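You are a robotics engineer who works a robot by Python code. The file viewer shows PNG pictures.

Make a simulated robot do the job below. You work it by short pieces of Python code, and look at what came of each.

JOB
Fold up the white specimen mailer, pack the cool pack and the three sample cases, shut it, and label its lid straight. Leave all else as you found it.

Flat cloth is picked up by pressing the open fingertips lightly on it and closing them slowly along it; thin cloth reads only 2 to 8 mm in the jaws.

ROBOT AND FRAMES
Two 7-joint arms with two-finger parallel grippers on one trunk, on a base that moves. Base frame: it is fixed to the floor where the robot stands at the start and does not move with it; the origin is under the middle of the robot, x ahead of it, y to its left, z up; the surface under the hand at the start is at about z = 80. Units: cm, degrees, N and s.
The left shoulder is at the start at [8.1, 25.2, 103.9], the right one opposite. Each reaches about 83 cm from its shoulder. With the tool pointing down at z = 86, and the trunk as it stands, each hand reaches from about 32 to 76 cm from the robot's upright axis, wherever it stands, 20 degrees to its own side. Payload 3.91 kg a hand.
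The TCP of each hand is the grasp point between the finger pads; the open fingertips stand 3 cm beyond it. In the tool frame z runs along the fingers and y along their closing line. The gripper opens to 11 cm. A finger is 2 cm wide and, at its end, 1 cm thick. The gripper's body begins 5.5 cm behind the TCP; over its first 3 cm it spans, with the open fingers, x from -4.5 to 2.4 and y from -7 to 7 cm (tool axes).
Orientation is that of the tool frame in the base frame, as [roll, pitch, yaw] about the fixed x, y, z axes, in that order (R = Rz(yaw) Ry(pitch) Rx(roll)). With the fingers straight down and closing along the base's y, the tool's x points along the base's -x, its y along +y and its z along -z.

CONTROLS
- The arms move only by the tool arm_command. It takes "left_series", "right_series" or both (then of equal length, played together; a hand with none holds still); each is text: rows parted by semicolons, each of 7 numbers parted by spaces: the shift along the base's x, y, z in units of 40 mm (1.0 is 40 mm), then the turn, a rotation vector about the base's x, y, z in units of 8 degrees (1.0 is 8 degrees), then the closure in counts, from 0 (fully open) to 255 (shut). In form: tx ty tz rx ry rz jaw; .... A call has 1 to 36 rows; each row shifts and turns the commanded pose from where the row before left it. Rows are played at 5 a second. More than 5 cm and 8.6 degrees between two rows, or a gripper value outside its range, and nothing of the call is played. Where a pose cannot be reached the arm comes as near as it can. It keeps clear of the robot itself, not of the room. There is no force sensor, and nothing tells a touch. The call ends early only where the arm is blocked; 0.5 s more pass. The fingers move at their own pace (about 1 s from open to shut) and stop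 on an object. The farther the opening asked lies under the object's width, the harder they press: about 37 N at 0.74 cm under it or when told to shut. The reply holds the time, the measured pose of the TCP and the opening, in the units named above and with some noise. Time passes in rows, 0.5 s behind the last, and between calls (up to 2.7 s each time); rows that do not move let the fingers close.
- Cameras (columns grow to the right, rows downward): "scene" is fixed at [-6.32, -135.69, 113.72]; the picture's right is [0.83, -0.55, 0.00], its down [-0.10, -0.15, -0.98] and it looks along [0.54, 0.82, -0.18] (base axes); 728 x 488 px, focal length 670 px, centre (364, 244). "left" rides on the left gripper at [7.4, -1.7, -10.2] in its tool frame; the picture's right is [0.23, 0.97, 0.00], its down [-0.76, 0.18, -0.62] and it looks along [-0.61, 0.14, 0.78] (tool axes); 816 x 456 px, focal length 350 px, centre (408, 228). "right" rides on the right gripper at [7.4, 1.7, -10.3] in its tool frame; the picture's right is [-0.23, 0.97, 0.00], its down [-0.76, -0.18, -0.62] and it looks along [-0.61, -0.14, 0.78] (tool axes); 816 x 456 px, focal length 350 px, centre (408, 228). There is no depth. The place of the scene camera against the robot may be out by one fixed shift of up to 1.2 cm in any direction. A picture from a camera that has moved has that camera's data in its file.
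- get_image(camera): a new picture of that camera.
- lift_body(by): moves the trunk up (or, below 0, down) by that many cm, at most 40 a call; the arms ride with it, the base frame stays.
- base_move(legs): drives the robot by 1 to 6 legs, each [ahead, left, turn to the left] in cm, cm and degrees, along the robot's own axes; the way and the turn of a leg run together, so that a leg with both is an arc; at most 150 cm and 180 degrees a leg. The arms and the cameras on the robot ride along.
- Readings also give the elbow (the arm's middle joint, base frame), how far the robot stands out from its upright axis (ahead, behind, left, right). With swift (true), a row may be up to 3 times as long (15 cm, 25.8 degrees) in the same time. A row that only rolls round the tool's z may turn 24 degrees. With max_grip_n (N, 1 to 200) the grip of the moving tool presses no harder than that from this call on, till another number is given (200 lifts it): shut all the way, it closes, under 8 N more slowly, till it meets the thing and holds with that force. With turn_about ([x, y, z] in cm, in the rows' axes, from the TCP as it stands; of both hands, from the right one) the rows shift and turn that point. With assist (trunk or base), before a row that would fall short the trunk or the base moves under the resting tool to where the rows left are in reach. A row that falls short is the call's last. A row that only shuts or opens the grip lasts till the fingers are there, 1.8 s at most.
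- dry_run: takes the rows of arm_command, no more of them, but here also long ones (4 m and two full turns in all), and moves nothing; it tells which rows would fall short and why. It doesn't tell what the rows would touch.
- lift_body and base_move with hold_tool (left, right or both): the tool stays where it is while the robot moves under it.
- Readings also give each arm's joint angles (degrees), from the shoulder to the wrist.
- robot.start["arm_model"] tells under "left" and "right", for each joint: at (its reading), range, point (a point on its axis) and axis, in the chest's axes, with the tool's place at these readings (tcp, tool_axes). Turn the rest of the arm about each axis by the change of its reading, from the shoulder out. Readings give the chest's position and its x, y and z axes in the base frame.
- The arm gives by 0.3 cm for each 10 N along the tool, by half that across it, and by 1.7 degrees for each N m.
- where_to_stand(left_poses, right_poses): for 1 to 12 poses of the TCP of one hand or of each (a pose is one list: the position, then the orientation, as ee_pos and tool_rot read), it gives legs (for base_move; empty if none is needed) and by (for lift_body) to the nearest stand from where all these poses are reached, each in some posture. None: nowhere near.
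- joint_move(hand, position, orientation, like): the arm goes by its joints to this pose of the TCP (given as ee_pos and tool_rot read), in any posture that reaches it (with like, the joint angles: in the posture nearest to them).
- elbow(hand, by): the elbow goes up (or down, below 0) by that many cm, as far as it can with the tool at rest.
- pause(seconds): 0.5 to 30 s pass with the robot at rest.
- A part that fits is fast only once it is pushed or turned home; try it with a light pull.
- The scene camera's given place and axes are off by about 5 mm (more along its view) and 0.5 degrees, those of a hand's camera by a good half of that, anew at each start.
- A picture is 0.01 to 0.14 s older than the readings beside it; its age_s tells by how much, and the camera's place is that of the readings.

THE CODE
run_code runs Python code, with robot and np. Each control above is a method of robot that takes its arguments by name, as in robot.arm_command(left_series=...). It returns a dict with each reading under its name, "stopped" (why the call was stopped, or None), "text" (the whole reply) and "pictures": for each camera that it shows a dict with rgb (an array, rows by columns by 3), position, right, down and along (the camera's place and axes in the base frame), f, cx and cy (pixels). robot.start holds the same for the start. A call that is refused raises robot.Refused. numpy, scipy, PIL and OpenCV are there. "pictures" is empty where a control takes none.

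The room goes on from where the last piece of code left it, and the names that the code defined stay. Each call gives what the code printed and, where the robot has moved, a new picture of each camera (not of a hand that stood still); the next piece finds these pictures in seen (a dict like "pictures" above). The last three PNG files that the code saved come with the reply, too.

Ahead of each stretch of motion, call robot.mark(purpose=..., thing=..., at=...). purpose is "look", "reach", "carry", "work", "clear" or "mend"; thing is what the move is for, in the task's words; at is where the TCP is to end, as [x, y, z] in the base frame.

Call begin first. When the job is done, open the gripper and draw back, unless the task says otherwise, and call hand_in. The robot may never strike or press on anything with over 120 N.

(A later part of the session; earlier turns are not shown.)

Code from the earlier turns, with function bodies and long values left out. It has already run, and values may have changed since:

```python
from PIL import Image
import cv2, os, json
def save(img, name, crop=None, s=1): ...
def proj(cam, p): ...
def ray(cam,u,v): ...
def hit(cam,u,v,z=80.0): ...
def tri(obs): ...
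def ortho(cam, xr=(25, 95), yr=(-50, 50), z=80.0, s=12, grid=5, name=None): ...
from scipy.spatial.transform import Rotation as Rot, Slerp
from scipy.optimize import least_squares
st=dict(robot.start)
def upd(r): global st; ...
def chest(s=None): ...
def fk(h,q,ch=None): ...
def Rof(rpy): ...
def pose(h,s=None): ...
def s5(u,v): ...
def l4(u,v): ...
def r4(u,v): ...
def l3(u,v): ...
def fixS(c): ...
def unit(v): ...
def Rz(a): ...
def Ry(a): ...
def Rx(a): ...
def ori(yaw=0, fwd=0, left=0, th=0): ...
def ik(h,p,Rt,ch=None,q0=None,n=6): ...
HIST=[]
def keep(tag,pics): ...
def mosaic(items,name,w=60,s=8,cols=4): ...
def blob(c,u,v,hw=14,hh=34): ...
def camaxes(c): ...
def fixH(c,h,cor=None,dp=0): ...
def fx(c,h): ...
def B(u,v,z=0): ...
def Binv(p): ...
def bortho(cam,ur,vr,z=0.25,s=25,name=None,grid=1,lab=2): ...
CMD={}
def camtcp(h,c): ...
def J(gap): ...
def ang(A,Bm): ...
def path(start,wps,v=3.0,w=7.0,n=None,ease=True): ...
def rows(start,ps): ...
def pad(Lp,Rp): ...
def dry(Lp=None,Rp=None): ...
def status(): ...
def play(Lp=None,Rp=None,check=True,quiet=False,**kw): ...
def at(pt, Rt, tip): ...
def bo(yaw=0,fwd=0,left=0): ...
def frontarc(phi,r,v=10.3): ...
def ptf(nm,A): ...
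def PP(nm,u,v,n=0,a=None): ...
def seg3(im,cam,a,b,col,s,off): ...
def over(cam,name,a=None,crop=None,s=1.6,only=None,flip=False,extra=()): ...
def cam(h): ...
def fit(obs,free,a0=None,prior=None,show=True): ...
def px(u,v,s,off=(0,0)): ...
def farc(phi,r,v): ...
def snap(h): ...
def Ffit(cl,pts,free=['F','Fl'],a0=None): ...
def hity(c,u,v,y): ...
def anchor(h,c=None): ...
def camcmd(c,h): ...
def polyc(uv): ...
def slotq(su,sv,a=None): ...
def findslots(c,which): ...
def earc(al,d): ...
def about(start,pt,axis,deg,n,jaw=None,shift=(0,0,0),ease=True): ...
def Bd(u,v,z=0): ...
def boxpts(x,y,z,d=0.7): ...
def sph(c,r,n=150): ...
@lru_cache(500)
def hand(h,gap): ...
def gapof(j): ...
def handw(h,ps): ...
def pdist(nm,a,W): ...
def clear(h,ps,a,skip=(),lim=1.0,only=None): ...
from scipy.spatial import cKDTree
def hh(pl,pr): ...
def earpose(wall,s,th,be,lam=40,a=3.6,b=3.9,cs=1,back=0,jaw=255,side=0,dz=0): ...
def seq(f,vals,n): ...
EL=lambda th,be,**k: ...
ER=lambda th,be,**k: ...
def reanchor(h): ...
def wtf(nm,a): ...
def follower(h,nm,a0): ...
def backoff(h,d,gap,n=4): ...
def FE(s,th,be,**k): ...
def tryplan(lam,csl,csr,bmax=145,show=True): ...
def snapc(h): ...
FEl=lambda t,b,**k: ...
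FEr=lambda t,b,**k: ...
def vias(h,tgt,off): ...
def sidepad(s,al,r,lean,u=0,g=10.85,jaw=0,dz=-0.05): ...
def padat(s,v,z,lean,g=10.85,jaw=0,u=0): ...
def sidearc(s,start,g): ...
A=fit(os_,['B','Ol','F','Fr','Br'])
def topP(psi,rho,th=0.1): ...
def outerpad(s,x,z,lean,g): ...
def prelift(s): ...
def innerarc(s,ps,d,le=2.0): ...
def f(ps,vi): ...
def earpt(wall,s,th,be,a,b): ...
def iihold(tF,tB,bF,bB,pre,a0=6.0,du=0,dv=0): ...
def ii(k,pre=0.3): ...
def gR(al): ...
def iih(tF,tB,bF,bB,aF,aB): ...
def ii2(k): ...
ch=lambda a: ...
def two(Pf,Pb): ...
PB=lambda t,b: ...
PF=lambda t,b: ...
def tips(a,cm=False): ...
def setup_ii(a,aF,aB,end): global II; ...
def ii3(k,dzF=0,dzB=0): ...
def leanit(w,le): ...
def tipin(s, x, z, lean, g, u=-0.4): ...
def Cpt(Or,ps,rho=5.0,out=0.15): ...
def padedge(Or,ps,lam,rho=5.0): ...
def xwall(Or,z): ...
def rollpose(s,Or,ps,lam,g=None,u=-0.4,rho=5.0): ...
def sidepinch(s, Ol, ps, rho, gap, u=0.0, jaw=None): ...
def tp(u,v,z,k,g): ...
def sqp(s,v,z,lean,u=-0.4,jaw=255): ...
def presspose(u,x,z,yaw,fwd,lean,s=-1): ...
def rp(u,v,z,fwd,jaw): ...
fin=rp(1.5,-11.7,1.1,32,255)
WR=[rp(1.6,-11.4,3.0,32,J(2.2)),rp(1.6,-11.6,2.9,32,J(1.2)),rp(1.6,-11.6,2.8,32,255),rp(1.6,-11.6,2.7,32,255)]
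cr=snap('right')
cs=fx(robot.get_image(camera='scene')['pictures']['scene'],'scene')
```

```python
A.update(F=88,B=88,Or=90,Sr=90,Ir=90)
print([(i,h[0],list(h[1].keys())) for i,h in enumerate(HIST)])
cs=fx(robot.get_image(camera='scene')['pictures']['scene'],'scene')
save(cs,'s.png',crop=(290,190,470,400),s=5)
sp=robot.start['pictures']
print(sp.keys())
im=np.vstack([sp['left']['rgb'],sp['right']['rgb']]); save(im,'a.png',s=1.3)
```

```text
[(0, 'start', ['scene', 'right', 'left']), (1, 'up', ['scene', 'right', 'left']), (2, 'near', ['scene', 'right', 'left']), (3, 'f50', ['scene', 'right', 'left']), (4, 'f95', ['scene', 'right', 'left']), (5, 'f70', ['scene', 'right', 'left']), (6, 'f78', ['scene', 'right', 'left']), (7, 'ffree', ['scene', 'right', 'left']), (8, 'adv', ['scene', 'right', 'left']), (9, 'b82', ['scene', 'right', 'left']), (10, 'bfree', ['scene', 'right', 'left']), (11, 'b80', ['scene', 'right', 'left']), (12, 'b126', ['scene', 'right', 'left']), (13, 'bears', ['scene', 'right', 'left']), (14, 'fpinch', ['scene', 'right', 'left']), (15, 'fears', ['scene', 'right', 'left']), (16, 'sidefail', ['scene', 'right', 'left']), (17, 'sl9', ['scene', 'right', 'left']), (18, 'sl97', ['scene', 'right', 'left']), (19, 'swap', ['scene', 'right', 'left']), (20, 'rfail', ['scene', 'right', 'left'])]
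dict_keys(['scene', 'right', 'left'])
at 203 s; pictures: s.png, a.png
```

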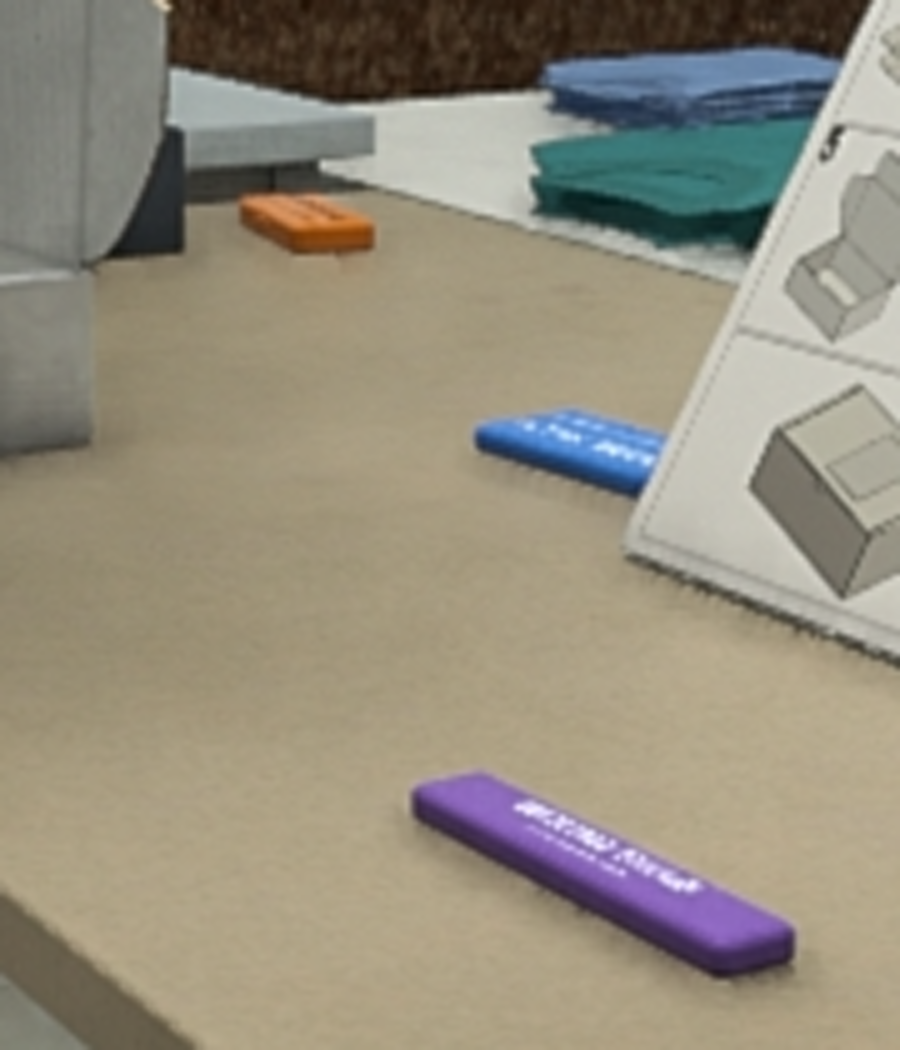

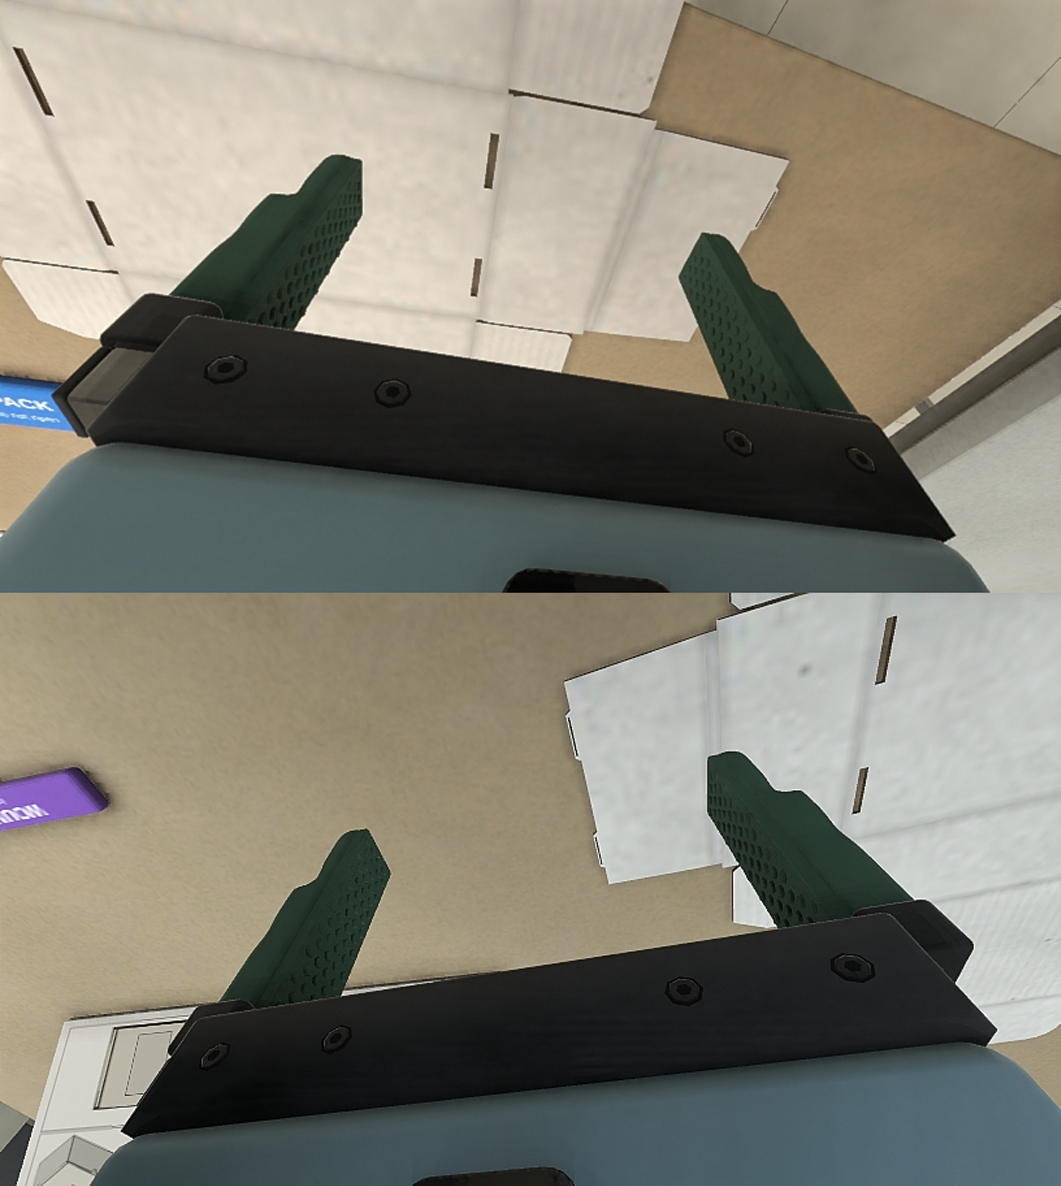

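```python
def inview(c,p):
    uv=proj(c,np.array(p,float)); d=(np.array(p)-c['position'])@c['along']
    return d>0 and 0<uv[0]<816 and 0<uv[1]<456, uv, d
tiles={}
for nm,P_ in(('green',(99,-43,81)),('orange',(100,30,81)),('label',(87,37,86)),('cool',(80,-25,81))):
    T=[]
    for i,(tag,pics,s_) in enumerate(HIST):
        for h in('left','right'):
            c=fx(pics[h],h); ok,uv,d=inview(c,P_)
            if not ok: continue
            im=np.asarray(c['rgb']).astype(np.uint8); px_=im[int(uv[1]),int(uv[0])]
            im=cv2.copyMakeBorder(im,90,90,90,90,cv2.BORDER_CONSTANT); t=np.ascontiguousarray(im[int(uv[1])+20:int(uv[1])+160,int(uv[0]):int(uv[0])+180])
            cv2.putText(t,'%d%s'%(i,h[0]),(2,14),0,0.5,(255,0,0),1); T.append(t)
    tiles[nm]=T; print(nm,len(T))
T=tiles['green']+tiles['orange']+tiles['label']
while len(T)%8: T.append(np.zeros_like(T[0]))
Image.fromarray(np.vstack([np.hstack(T[i:i+8]) for i in range(0,len(T),8)])).save('m.png')
```

```text
green 10
orange 23
label 10
cool 18
at 203 s; pictures: m.png
```

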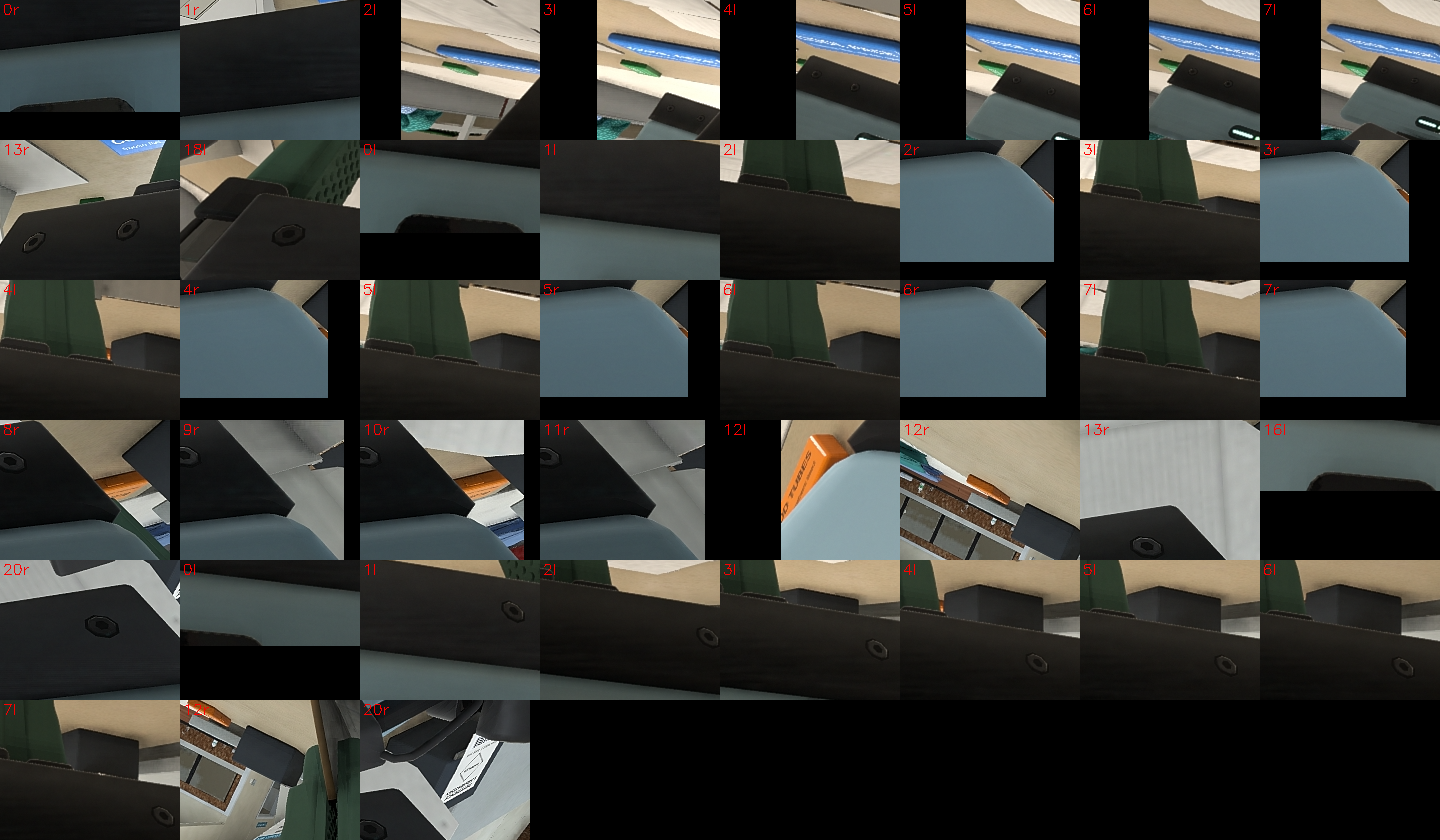

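```python
def S5(x,y): return (290+x/5-0.4,190+y/5-0.4)
print('orange bottom',[hit(cs,*S5(*q)).round(1) for q in[(241,223),(298,252),(374,247)]],'top',[hit(cs,*S5(*q),82.3).round(1) for q in[(240,200),(318,194),(374,222),(298,228)]])
print('purple bottom',[hit(cs,*S5(*q)).round(1) for q in[(413,818),(722,977),(795,960)]],'top',[hit(cs,*S5(*q),81.5).round(1) for q in[(410,785),(480,770),(798,925),(722,943)]])
print('cool bottom',[hit(cs,*S5(*q)).round(1) for q in[(476,452),(640,497)]],'top',[hit(cs,*S5(*q),81.7).round(1) for q in[(474,423),(572,409),(665,432)]])
c=fx(HIST[3][1]['left'],'left'); uv=proj(c,np.array([99,-43,81.])); print(uv)
c13=fx(HIST[13][1]['right'],'right'); uv13=proj(c13,np.array([99,-43,81.])); print(uv13)
c2=fx(HIST[2][1]['left'],'left'); uv2=proj(c2,np.array([99,-43,81.]))
mosaic([(c,*uv),(c13,*uv13),(c2,*uv2)],'m.png',w=70,s=6,cols=3)
save(cs,'s.png',crop=(400,140,700,390),s=3.6)
```

```text
orange bottom [array([102.,  39.,  80.]), array([99.2, 28.2, 80. ]), array([103.9,  27.2,  80. ])] top [array([99.1, 34.4, 82.3]), array([104.3,  33.8,  82.3]), array([101.2,  23.2,  82.3]), array([96.4, 23.8, 82.3])]
purple bottom [array([ 48.3, -57.1,  80. ]), array([ 48. , -71.8,  80. ]), array([ 50.4, -72. ,  80. ])] top [array([ 47.4, -58.2,  81.5]), array([ 50. , -58.2,  81.5]), array([ 49.5, -73. ,  81.5]), array([ 47.1, -72.9,  81.5])]
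cool bottom [array([ 77.8, -19.4,  80. ]), array([ 78.7, -29.8,  80. ])] top [array([ 76.7, -20.8,  81.7]), array([ 82. , -20.9,  81.7]), array([ 82.5, -26.7,  81.7])]
[ 33.77357656 225.18507497]
[221.14885681 324.38379017]
at 203 s; pictures: m.png, s.png
```

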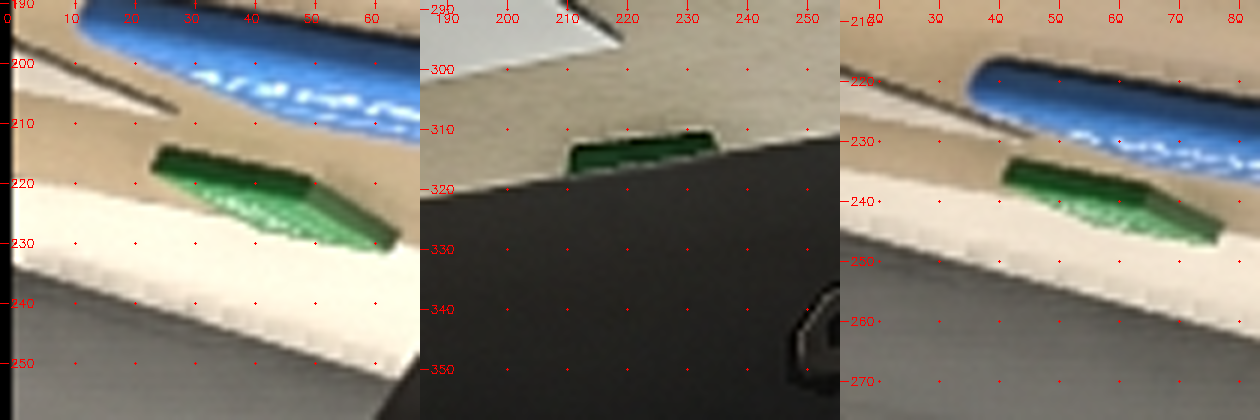

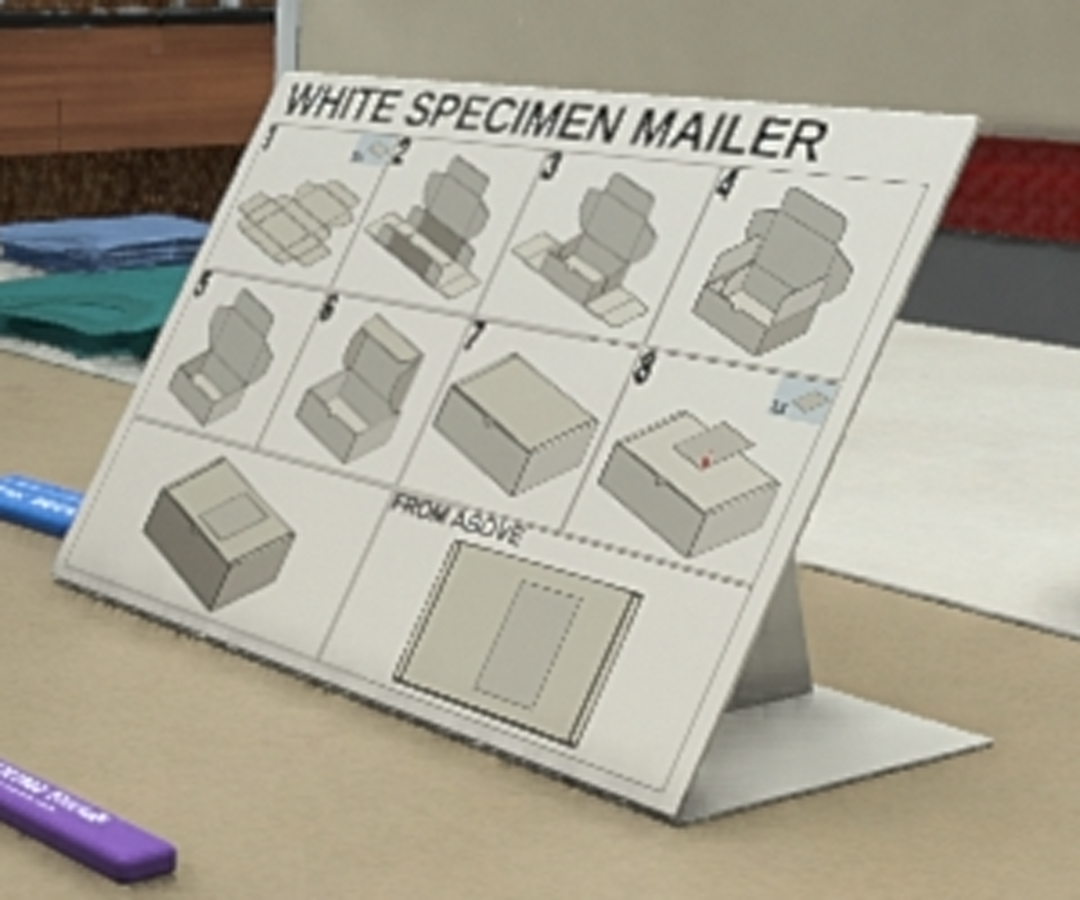

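```python
print('green c3',[hit(c,*q).round(1) for q in[(25,213.5),(50,218.5),(64,228)]],'c13',[hit(c13,*q).round(1) for q in[(210,312.5),(234,310.3)]],'c2',[hit(c2,*q).round(1) for q in[(42.5,232.5),(65,237),(78,244.3)]])
print(tri([(c,25,213.5),(c13,210,312.5)]),tri([(c,50,218.5),(c13,234,310.3)]))
print('foot corner',hit(c13,219.5,295.5).round(1),hit(c,27.5,208).round(1))
def S36(x,y): return (400+x/3.6-0.36,140+y/3.6-0.36)
bl=hit(cs,*S36(52,578)); br=hit(cs,*S36(678,822)); ft=hit(cs,*S36(993,742)); print(bl,br,ft)
e=unit(br-bl)
def top(q,base):
    d=ray(cs,*S36(*q)); t=((base-cs['position'])@e)/(d@e); return cs['position']+t*d
tl=top((287,72),bl); tr=top((978,115),br); print(tl,tr)
CARD=np.array([bl,br,tr,tl])
print(robot.start.keys()); print(robot.start['text'][:1500])
```

```text
green c3 [array([ 94.7, -41.8,  80. ]), array([ 95.5, -38.8,  80. ]), array([103.4, -41.6,  80. ])] c13 [array([ 95.9, -43. ,  80. ]), array([ 97. , -40.1,  80. ])] c2 [array([ 94.8, -41.8,  80. ]), array([ 96.1, -39.2,  80. ]), array([104.7, -42.2,  80. ])]
(array([ 97.22677675, -43.7047566 ,  79.54190529]), [0.6913076517850452, 0.6517950595688975]) (array([ 98.2618793 , -40.74784562,  79.53212759]), [0.24134219578383975, 0.23514986539834487])
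foot corner [ 90.6 -38.9  80. ] [ 89.5 -37.9  80. ]
[ 72.5423038  -36.45655518  80.        ] [ 70.05908674 -78.92052762  80.        ] [ 89.32034686 -80.1782122   80.        ]
[ 87.74892692 -37.34581127 106.72328185] [ 84.88382468 -79.78745175 106.94641498]
dict_keys(['stopped', 'text', 'time', 'left_ee_pos', 'left_tool_rot', 'left_finger_gap', 'left_joint angles', 'left_elbow', 'right_ee_pos', 'right_tool_rot', 'right_finger_gap', 'right_joint angles', 'right_elbow', 'trunk travel left (down, up)', 'robot x, y, heading', 'stands out', 'chest position', 'chest axes', 'pictures', 'arm_model'])
time: 0.0
left_ee_pos: [48.16, 12.54, 94.19]
left_tool_rot: [180.0, 0.0, -179.9]
left_finger_gap: 11.01
left_joint angles: [114.3, 28.5, -62.0, 106.9, -91.4, 114.8, -104.0]
left_elbow: [38.22, 38.89, 100.07]
right_ee_pos: [50.5, -30.35, 95.84]
right_tool_rot: [180.0, 0.1, -180.0]
right_finger_gap: 11.01
right_joint angles: [114.0, 51.9, -57.9, 104.3, 90.1, -115.2, 50.7]
right_elbow: [30.56, -50.12, 101.5]
trunk travel left (down, up): [-30.0, 21.4]
robot x, y, heading: [0.26, -0.37, -0.2]
stands out: [55.7, 31.6, 46.1, 57.7]
chest position: [6.46, 0.01, 105.08]
chest axes: [[0.8328, 0.0, -0.5536], [0.0, 1.0, 0.0], [0.5536, 0.0, 0.8328]]
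at 203 s; pictures: none, as the robot has not moved
```

```python
def hity(c,u,v,y):
    d=ray(c,u,v); return c['position']+d*(y-c['position'][1])/d[1]
im=np.ascontiguousarray(cv2.resize(np.asarray(cs['rgb']).astype(np.uint8)[40:488,0:330],None,fx=2.3,fy=2.3,interpolation=cv2.INTER_CUBIC))
for x in range(0,50,10):
    seg3(im,cs,np.array([x,0,20.]),np.array([x,0,130.]),(255,0,0),2.3,np.array([0,40.]))
for z in range(30,130,10):
    seg3(im,cs,np.array([-5,0,z*1.]),np.array([40,0,z*1.]),(255,0,0) if z!=80 else (0,255,0),2.3,np.array([0,40.]))
Image.fromarray(im).save('s.png')
for q in[(45,300),(82,225),(60,262),(100,150),(30,390),(108,480)]: print(q,hity(cs,*q,0).round(1),hity(cs,*q,-12).round(1))
```

```text
(45, 300) [12.3  0.  80.8] [ 10.7 -12.   83.7]
(82, 225) [19.9  0.  94.6] [ 17.6 -12.   96.3]
(60, 262) [15.5  0.  87.8] [ 13.5 -12.   90.1]
(100, 150) [ 24.2   0.  108.8] [ 21.5 -12.  109.2]
(30, 390) [ 8.3  0.  63.6] [  7. -12.  68.]
(108, 480) [21.2  0.  40.8] [ 18.8 -12.   47.3]
at 203 s; pictures: s.png
```

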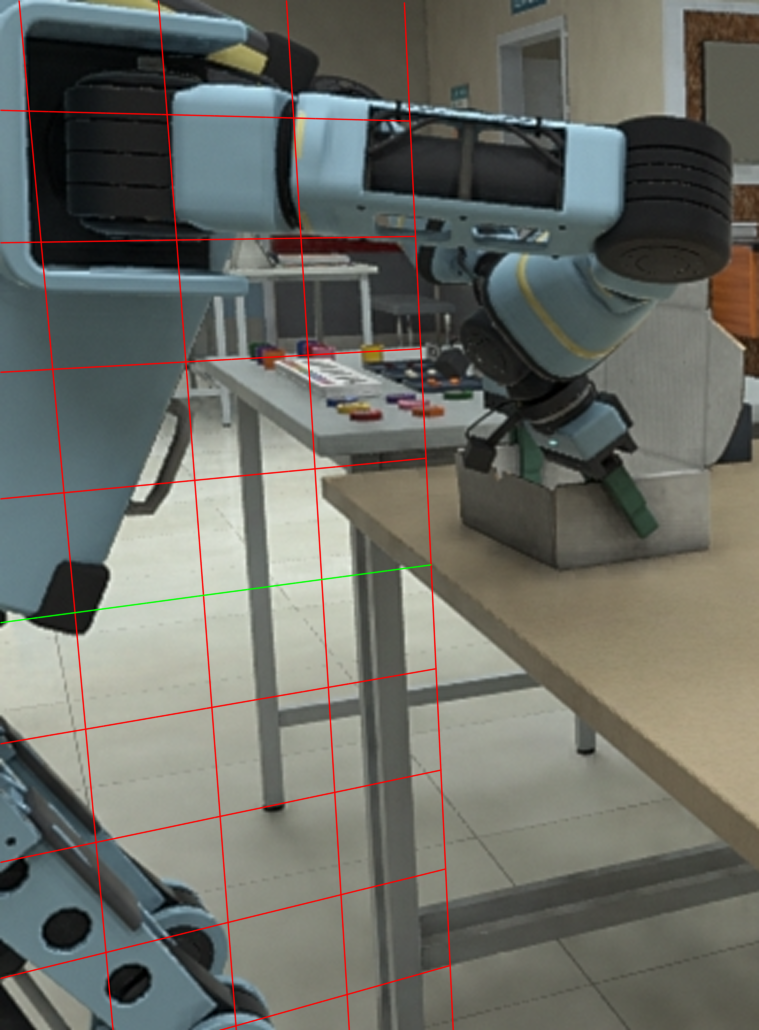

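```python
cr=snap('right')
save(cr,'a.png',crop=(120,255,330,335),s=6)
c8=fx(HIST[8][1]['right'],'right'); c10=fx(HIST[10][1]['right'],'right'); c12=fx(HIST[12][1]['right'],'right'); c12l=fx(HIST[12][1]['left'],'left')
P_=np.array([102,32,81.])
mosaic([(k,*proj(k,P_)) for k in(c10,c12,c12l)],'m.png',w=70,s=6,cols=3)
ims=[]
for i in range(len(HIST)):
    for h in('left','right'):
        k=fx(HIST[i][1][h],h); ok,uv,d=inview(k,(80,-25,81.7))
        if ok and k['position'][2]>93:
            o=ortho(k,(70,95),(-42,-15),81.7,s=10); cv2.putText(o,'%d%s'%(i,h[0]),(100,240),0,0.7,(255,0,0),2); ims.append(o)
while len(ims)%4: ims.append(np.zeros_like(ims[0]))
Image.fromarray(np.vstack([np.hstack(ims[i:i+4]) for i in range(0,len(ims),4)])).save('b.png')
```

```text
at 203 s; pictures: a.png, m.png, b.png
```

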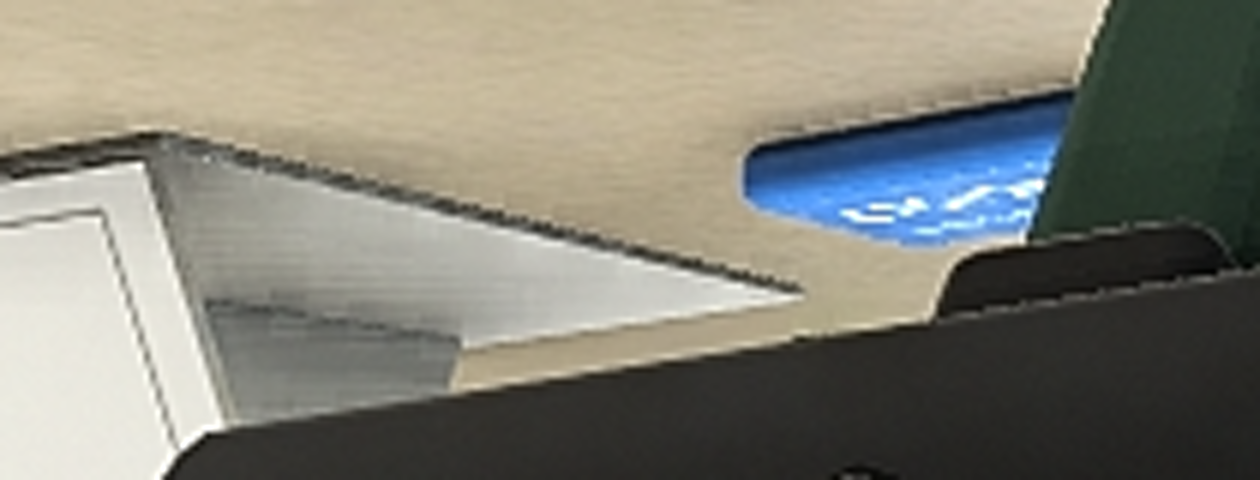

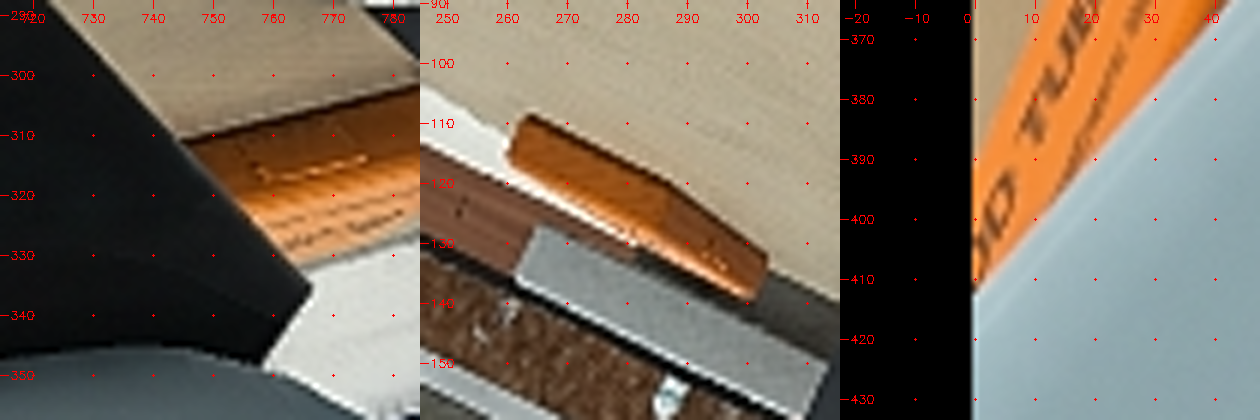

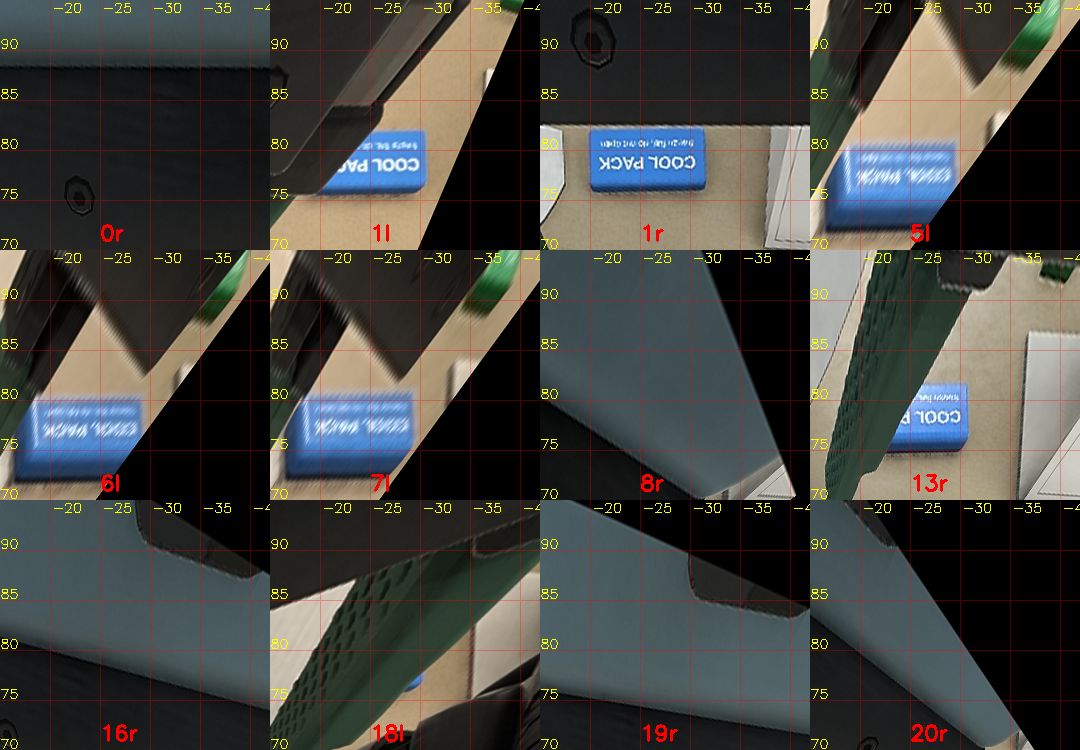

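```python
def A6(x,y): return (120+x/6-0.42,255+y/6-0.42)
bl,e_=tri([(cr,*A6(143,160)),(cs,*S36(52,575))]); print('card bl',bl.round(1),e_)
n_=np.cross(ray(cr,*A6(143,160)),ray(cr,*A6(220,425))); d=ray(cs,*S36(287,72)); tl=cs['position']+d*((cr['position']-cs['position'])@n_)/(d@n_); print('card tl',tl.round(1))
print('foot',hit(cr,*A6(803,291)).round(1))
print('orange',tri([(c12,287.5,119.5),(cs,*S5(298,252))]),tri([(c12,263,108),(cs,*S5(374,247))]),tri([(c12,304,132),(cs,*S5(241,223))]),'top',tri([(c12,283,130),(cs,*S5(298,228))]))
print('cool',tri([(cr,*A6(745,152)),(fx(HIST[1][1]['right'],'right'),*proj(fx(HIST[1][1]['right'],'right'),np.array([75.9,-31.4,81.7])))]))
o=ortho(c12l,(90,112),(20,46),82.0,s=25,grid=2); Image.fromarray(o).save('a.png'); print(c12l['position'])
k=fx(HIST[20][1]['right'],'right'); o=ortho(k,(72,102),(25,50),86.0,s=25,grid=2); Image.fromarray(o).save('b.png'); print(k['position'])
```

```text
card bl [ 71.4 -37.8  80.5] [1.5278002002654973, 0.8153678869456628]
card tl [ 86.2 -38.9 106.8]
foot [ 90.1 -38.7  80. ]
orange (array([100.86772995,  31.01393729,  79.49472522]), [0.7911163208911751, 0.44877405338669674]) (array([104.81971013,  28.54540192,  79.74343689]), [0.22855964846299673, 0.10402316665373411]) (array([103.01391176,  41.08164022,  79.65632143]), [0.9626135874808414, 0.6347092665417227]) top (array([97.89178223, 26.67710581, 81.87360274]), [1.8295030150962746, 1.0270911817768866])
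cool (array([ 77.45630216, -31.50043196,  80.04125295]), [0.4381104072091367, 0.31533044124791587])
[55.88484913 20.32882162 95.79201978]
[ 48.68022606 -12.07935508 103.81265967]
at 203 s; pictures: a.png, b.png
```

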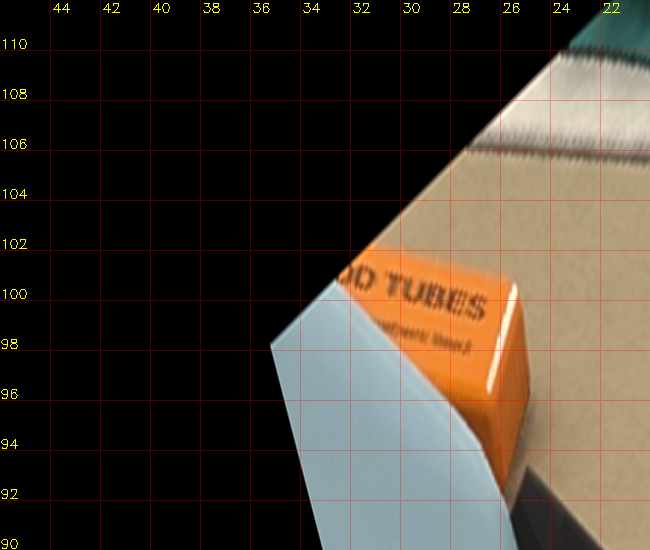

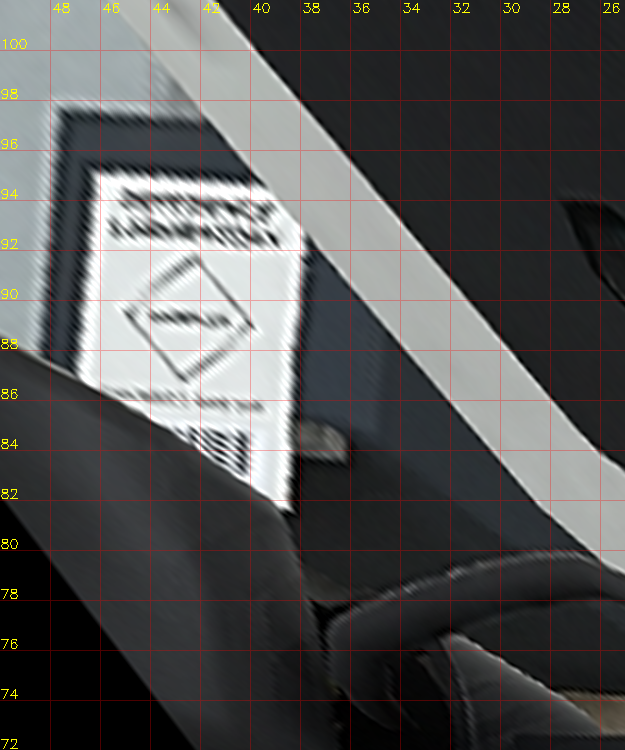

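```python
CARD=np.array([[71.4,-37.8,80.3],[69,-80.3,80.3],[83.8,-81.3,106.8],[86.2,-38.7,106.8]])
CP=np.array([CARD[0]+a_*(CARD[1]-CARD[0])+b_*(CARD[3]-CARD[0]) for a_ in np.linspace(0,1,44) for b_ in np.linspace(0,1,32)]); CT=cKDTree(CP)
def cardclear(h,w): return {k:round(float(CT.query(v)[0].min()),1) for k,v in handw(h,w).items()}
pl,Rl,_=CMD['left']; pr,Rr,_=CMD['right']
WL=[[pl+[0,0.12,0],Rl,J(3.4)],[pl+[0,0.12,0.4],Rl,J(3.4)]]
Lend=[np.array([52,30,100.]),ori(25,25,0),J(9)]
Lend[1]=Rz(35)@ori(0,30,0)
WL+=path(WL[-1],[(pl+[-0.3,0.12,7.5],Rl,J(3.4)),(pl+[-2.5,7,12.5],Slerp([0,1],Rot.from_matrix([Rl,Lend[1]]))(0.35).as_matrix(),J(5.5)),Lend],v=3.0,n=14)
Rend=[np.array([58.3,-23,96.5]),ori(90,0,0),J(8.5)]
S=Slerp([0,1],Rot.from_matrix([Rr,Rend[1]]))
WR=path(CMD['right'],[(pr+[-2,-0.2,7.5],Rr,J(3.4)),(pr+[-2,-6,11.5],S(0.3).as_matrix(),J(5)),Rend],v=3.0,w=7.5,n=17)
sk=('Or','Sr','Ir','Fr','Br','Ol','Sl','Il','Fl','Bl')
for i,w in enumerate(WR): print(i,Binv(w[0]).round(1),clear('right',w,A,lim=0.8),clear('left',WL[min(i,len(WL)-1)],A,lim=0.8))
print(cardclear('right',[Rend[0]+[21.4,0,0],Rend[1],Rend[2]]))
print(dry(WL,WR))
```

```text
0 [ -1.2 -11.4   7.3] [] []
1 [ -2.2 -11.5  10.3] [] []
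2 [ -2.7 -11.6  12.7] [] []
3 [ -2.7 -12.1  14.2] [] []
4 [ -2.7 -13.6  15.5] [] []
5 [ -2.7 -15.5  16.6] [] []
6 [ -2.7 -17.2  17. ] [] []
7 [ -2.6 -18.3  17. ] [] []
8 [ -2.4 -19.4  17. ] [] []
9 [ -2.1 -20.4  17. ] [] []
10 [ -1.6 -21.4  17. ] [] []
11 [ -1.1 -22.3  17. ] [] []
12 [ -0.4 -23.2  16.9] [] []
13 [  0.4 -23.9  16.8] [] []
14 [  1.2 -24.6  16.7] [] []
15 [  2.1 -25.2  16.6] [] []
16 [  2.6 -25.4  16.5] [] []
{'f+': 14.5, 'f-': 14.5, 'body': 13.1, 'cam': 8.6, 'wrist': 12.3}
every row is in reach
at 203 s; pictures: scene
```

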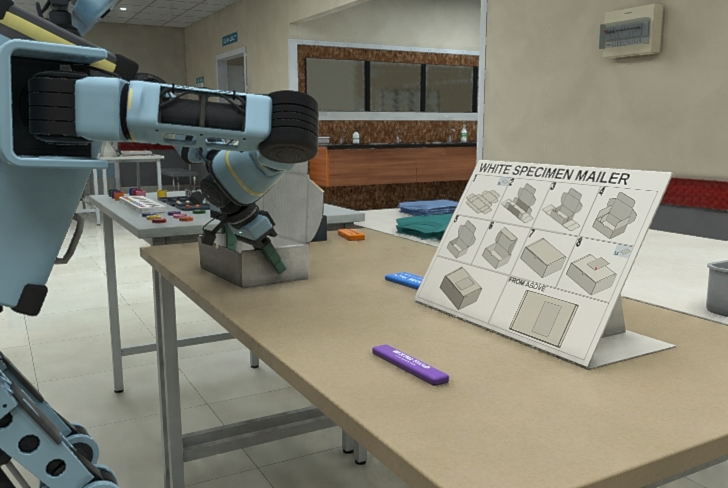

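```python
robot.mark(purpose='reach',thing='cool pack',at=[80.,-25.,84.])
play(WL,WR,max_grip_n=200)
cl=snap('left'); cr=snap('right'); over(cr,'r.png',s=1.5)
cs=fx(robot.get_image(camera='scene')['pictures']['scene'],'scene'); over(cs,'s.png',crop=(170,140,400,310),s=5)
keep('folded',{'left':robot.get_image(camera='left')['pictures']['left'],'right':robot.get_image(camera='right')['pictures']['right'],'scene':robot.get_image(camera='scene')['pictures']['scene']})
```

```text
left box [-3.98 27.7  19.99] err [ 0.04  0.14 -0.01] rot [-0.  -0.1 -0.2] gap 8.99 q [144.0, 58.5, -121.9, 136.0, -112.7, 85.5, -67.5] elb [32.52, 51.99, 123.91]
right box [  2.87 -25.49  16.41] err [ 0.31 -0.08 -0.09] rot [-0.2  0.3 -0. ] gap 8.47 q [129.6, 44.1, -110.6, 103.6, 98.4, -78.2, -33.7] elb [39.8, -46.35, 121.51]
t 207.9 chest [12.64, -0.11, 116.73]
at 208 s; pictures: scene, right, left, r.png, s.png
```

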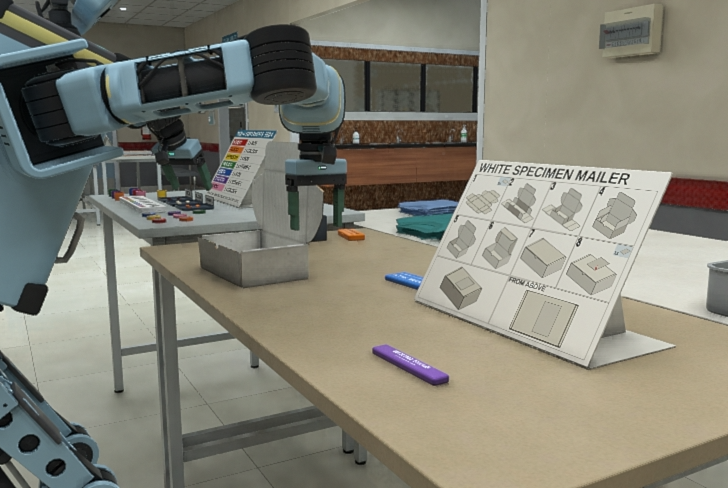

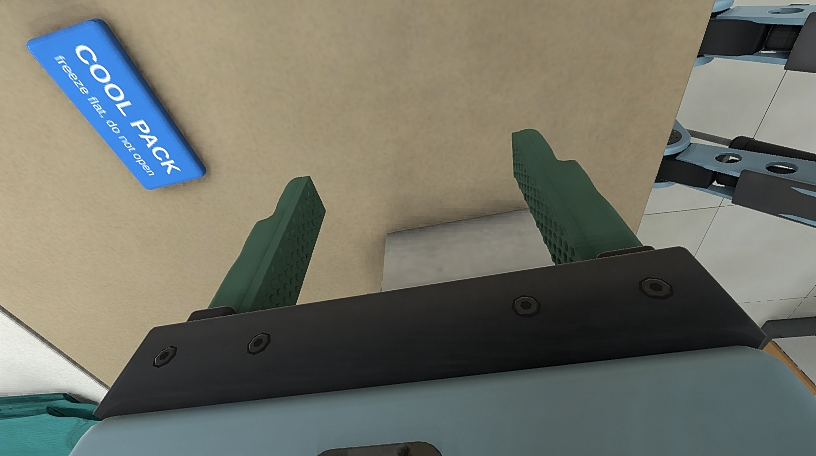

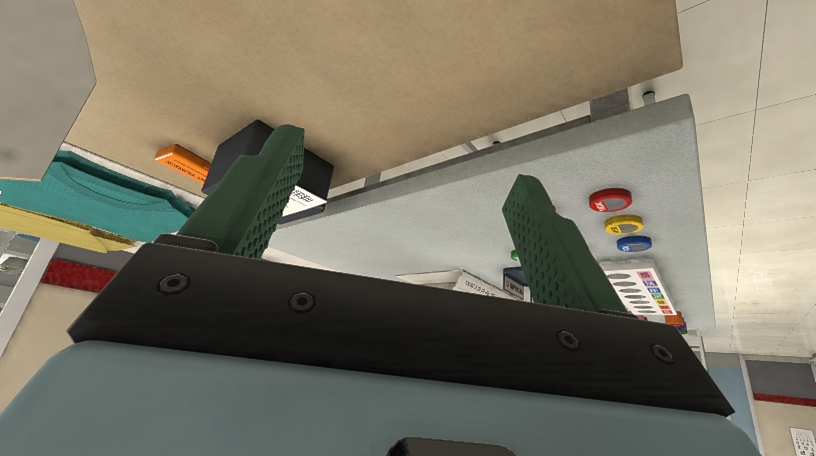

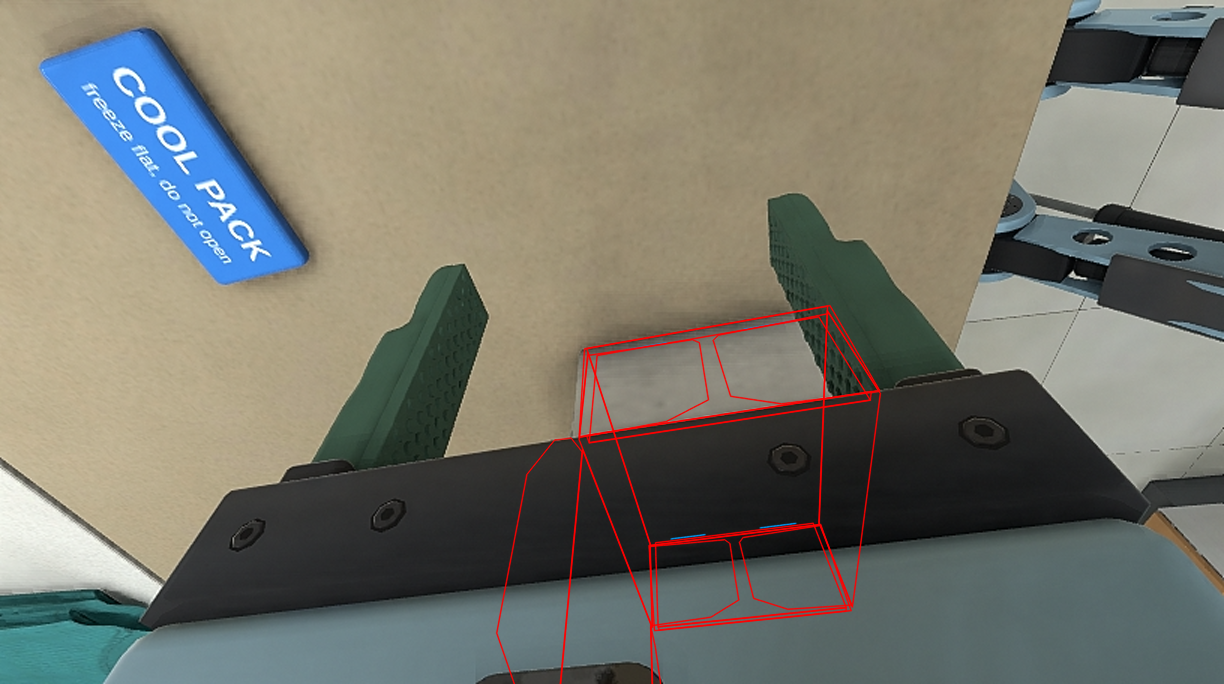

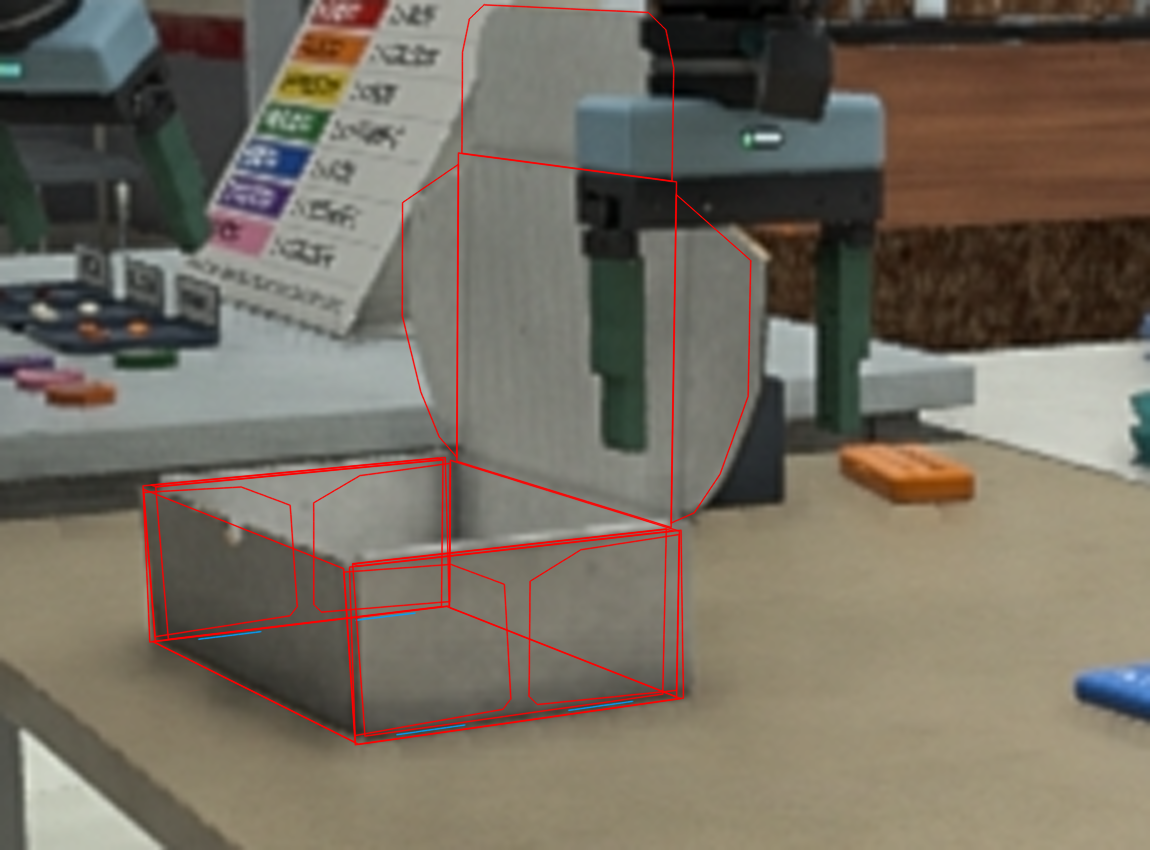

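```python
def topfit(views,x0,z0=None,show=True):
    # views: (cam, [(sx,sy,top,(u,v))]); box with centre x,y, azimuth, length, width, height
    def P_(x,sx,sy,t): return np.array([x[0],x[1],80])+Rz(x[2])@np.array([sx*x[3]/2,sy*x[4]/2,x[5]*t])
    def f(x): return np.concatenate([proj(c,P_(x,sx,sy,t))-q for c,L in views for sx,sy,t,q in L]+[(x-x0)*[0,0,0,.3,.3,1]])
    s=least_squares(f,np.array(x0,float),loss='soft_l1',f_scale=2)
    if show: print(s.x.round(2),s.fun[:-6].round(1))
    return s.x
def drawbox(c,x,name,crop,s=4):
    im=np.ascontiguousarray(cv2.resize(np.asarray(c['rgb']).astype(np.uint8)[crop[1]:crop[3],crop[0]:crop[2]],None,fx=s,fy=s,interpolation=cv2.INTER_CUBIC))
    C=[(1,1),(1,-1),(-1,-1),(-1,1)]; P_=lambda q,t:np.array([x[0],x[1],80])+Rz(x[2])@np.array([q[0]*x[3]/2,q[1]*x[4]/2,x[5]*t])
    for i in range(4):
        for a_,b_ in((P_(C[i],1),P_(C[i-1],1)),(P_(C[i],0),P_(C[i-1],0)),(P_(C[i],0),P_(C[i],1))): seg3(im,c,a_,b_,(255,0,0),s,np.array(crop[:2],float))
    Image.fromarray(im).save(name)
COOL=np.array([80.3,-25.9,90,11.7,5.4,1.3])
drawbox(cr,COOL,'a.png',(0,0,240,210),4)
save(cl,'b.png',crop=(130,100,350,240),s=5)
robot.mark(purpose='reach',thing='cool pack',at=[80.3,-25.,83.3])
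r=upd(robot.base_move(legs=[[21.2,0,0]])); print(r['stopped'],st['robot x, y, heading'],st['stands out'])
reanchor('left'); reanchor('right'); status()
```

```text
None [30.31, 0.12, -0.4] [55.8, 28.2, 59.5, 53.9]
left reading [ 73.75  29.91 100.04] cam [ 73.66  29.84 100.05] fk [ 73.52  29.82 100.03] old [ 52.  30. 100.]
  rot [-0.03 -0.15 -0.23]
right reading [ 80.14 -23.17  96.47] cam [ 80.09 -23.15  96.44] fk [ 80.03 -23.3   96.43] old [ 58.3 -23.   96.5]
  rot [-0.18  0.41  0.03]
left box [17.74 27.58 20.04] err [0.11 0.05 0.  ] rot [ 0.  0. -0.] gap 8.99 q [144.0, 58.5, -121.8, 136.1, -112.6, 85.6, -67.4] elb [54.23, 52.05, 123.84]
right box [ 24.4  -25.46  16.47] err [0.05 0.04 0.02] rot [-0.   0.1 -0. ] gap 8.47 q [129.6, 44.2, -110.6, 103.6, 98.4, -78.2, -33.7] elb [60.96, -46.63, 121.49]
t 210.0 chest [34.17, -0.17, 116.68]
at 210 s; pictures: scene, right, left, a.png, b.png
```

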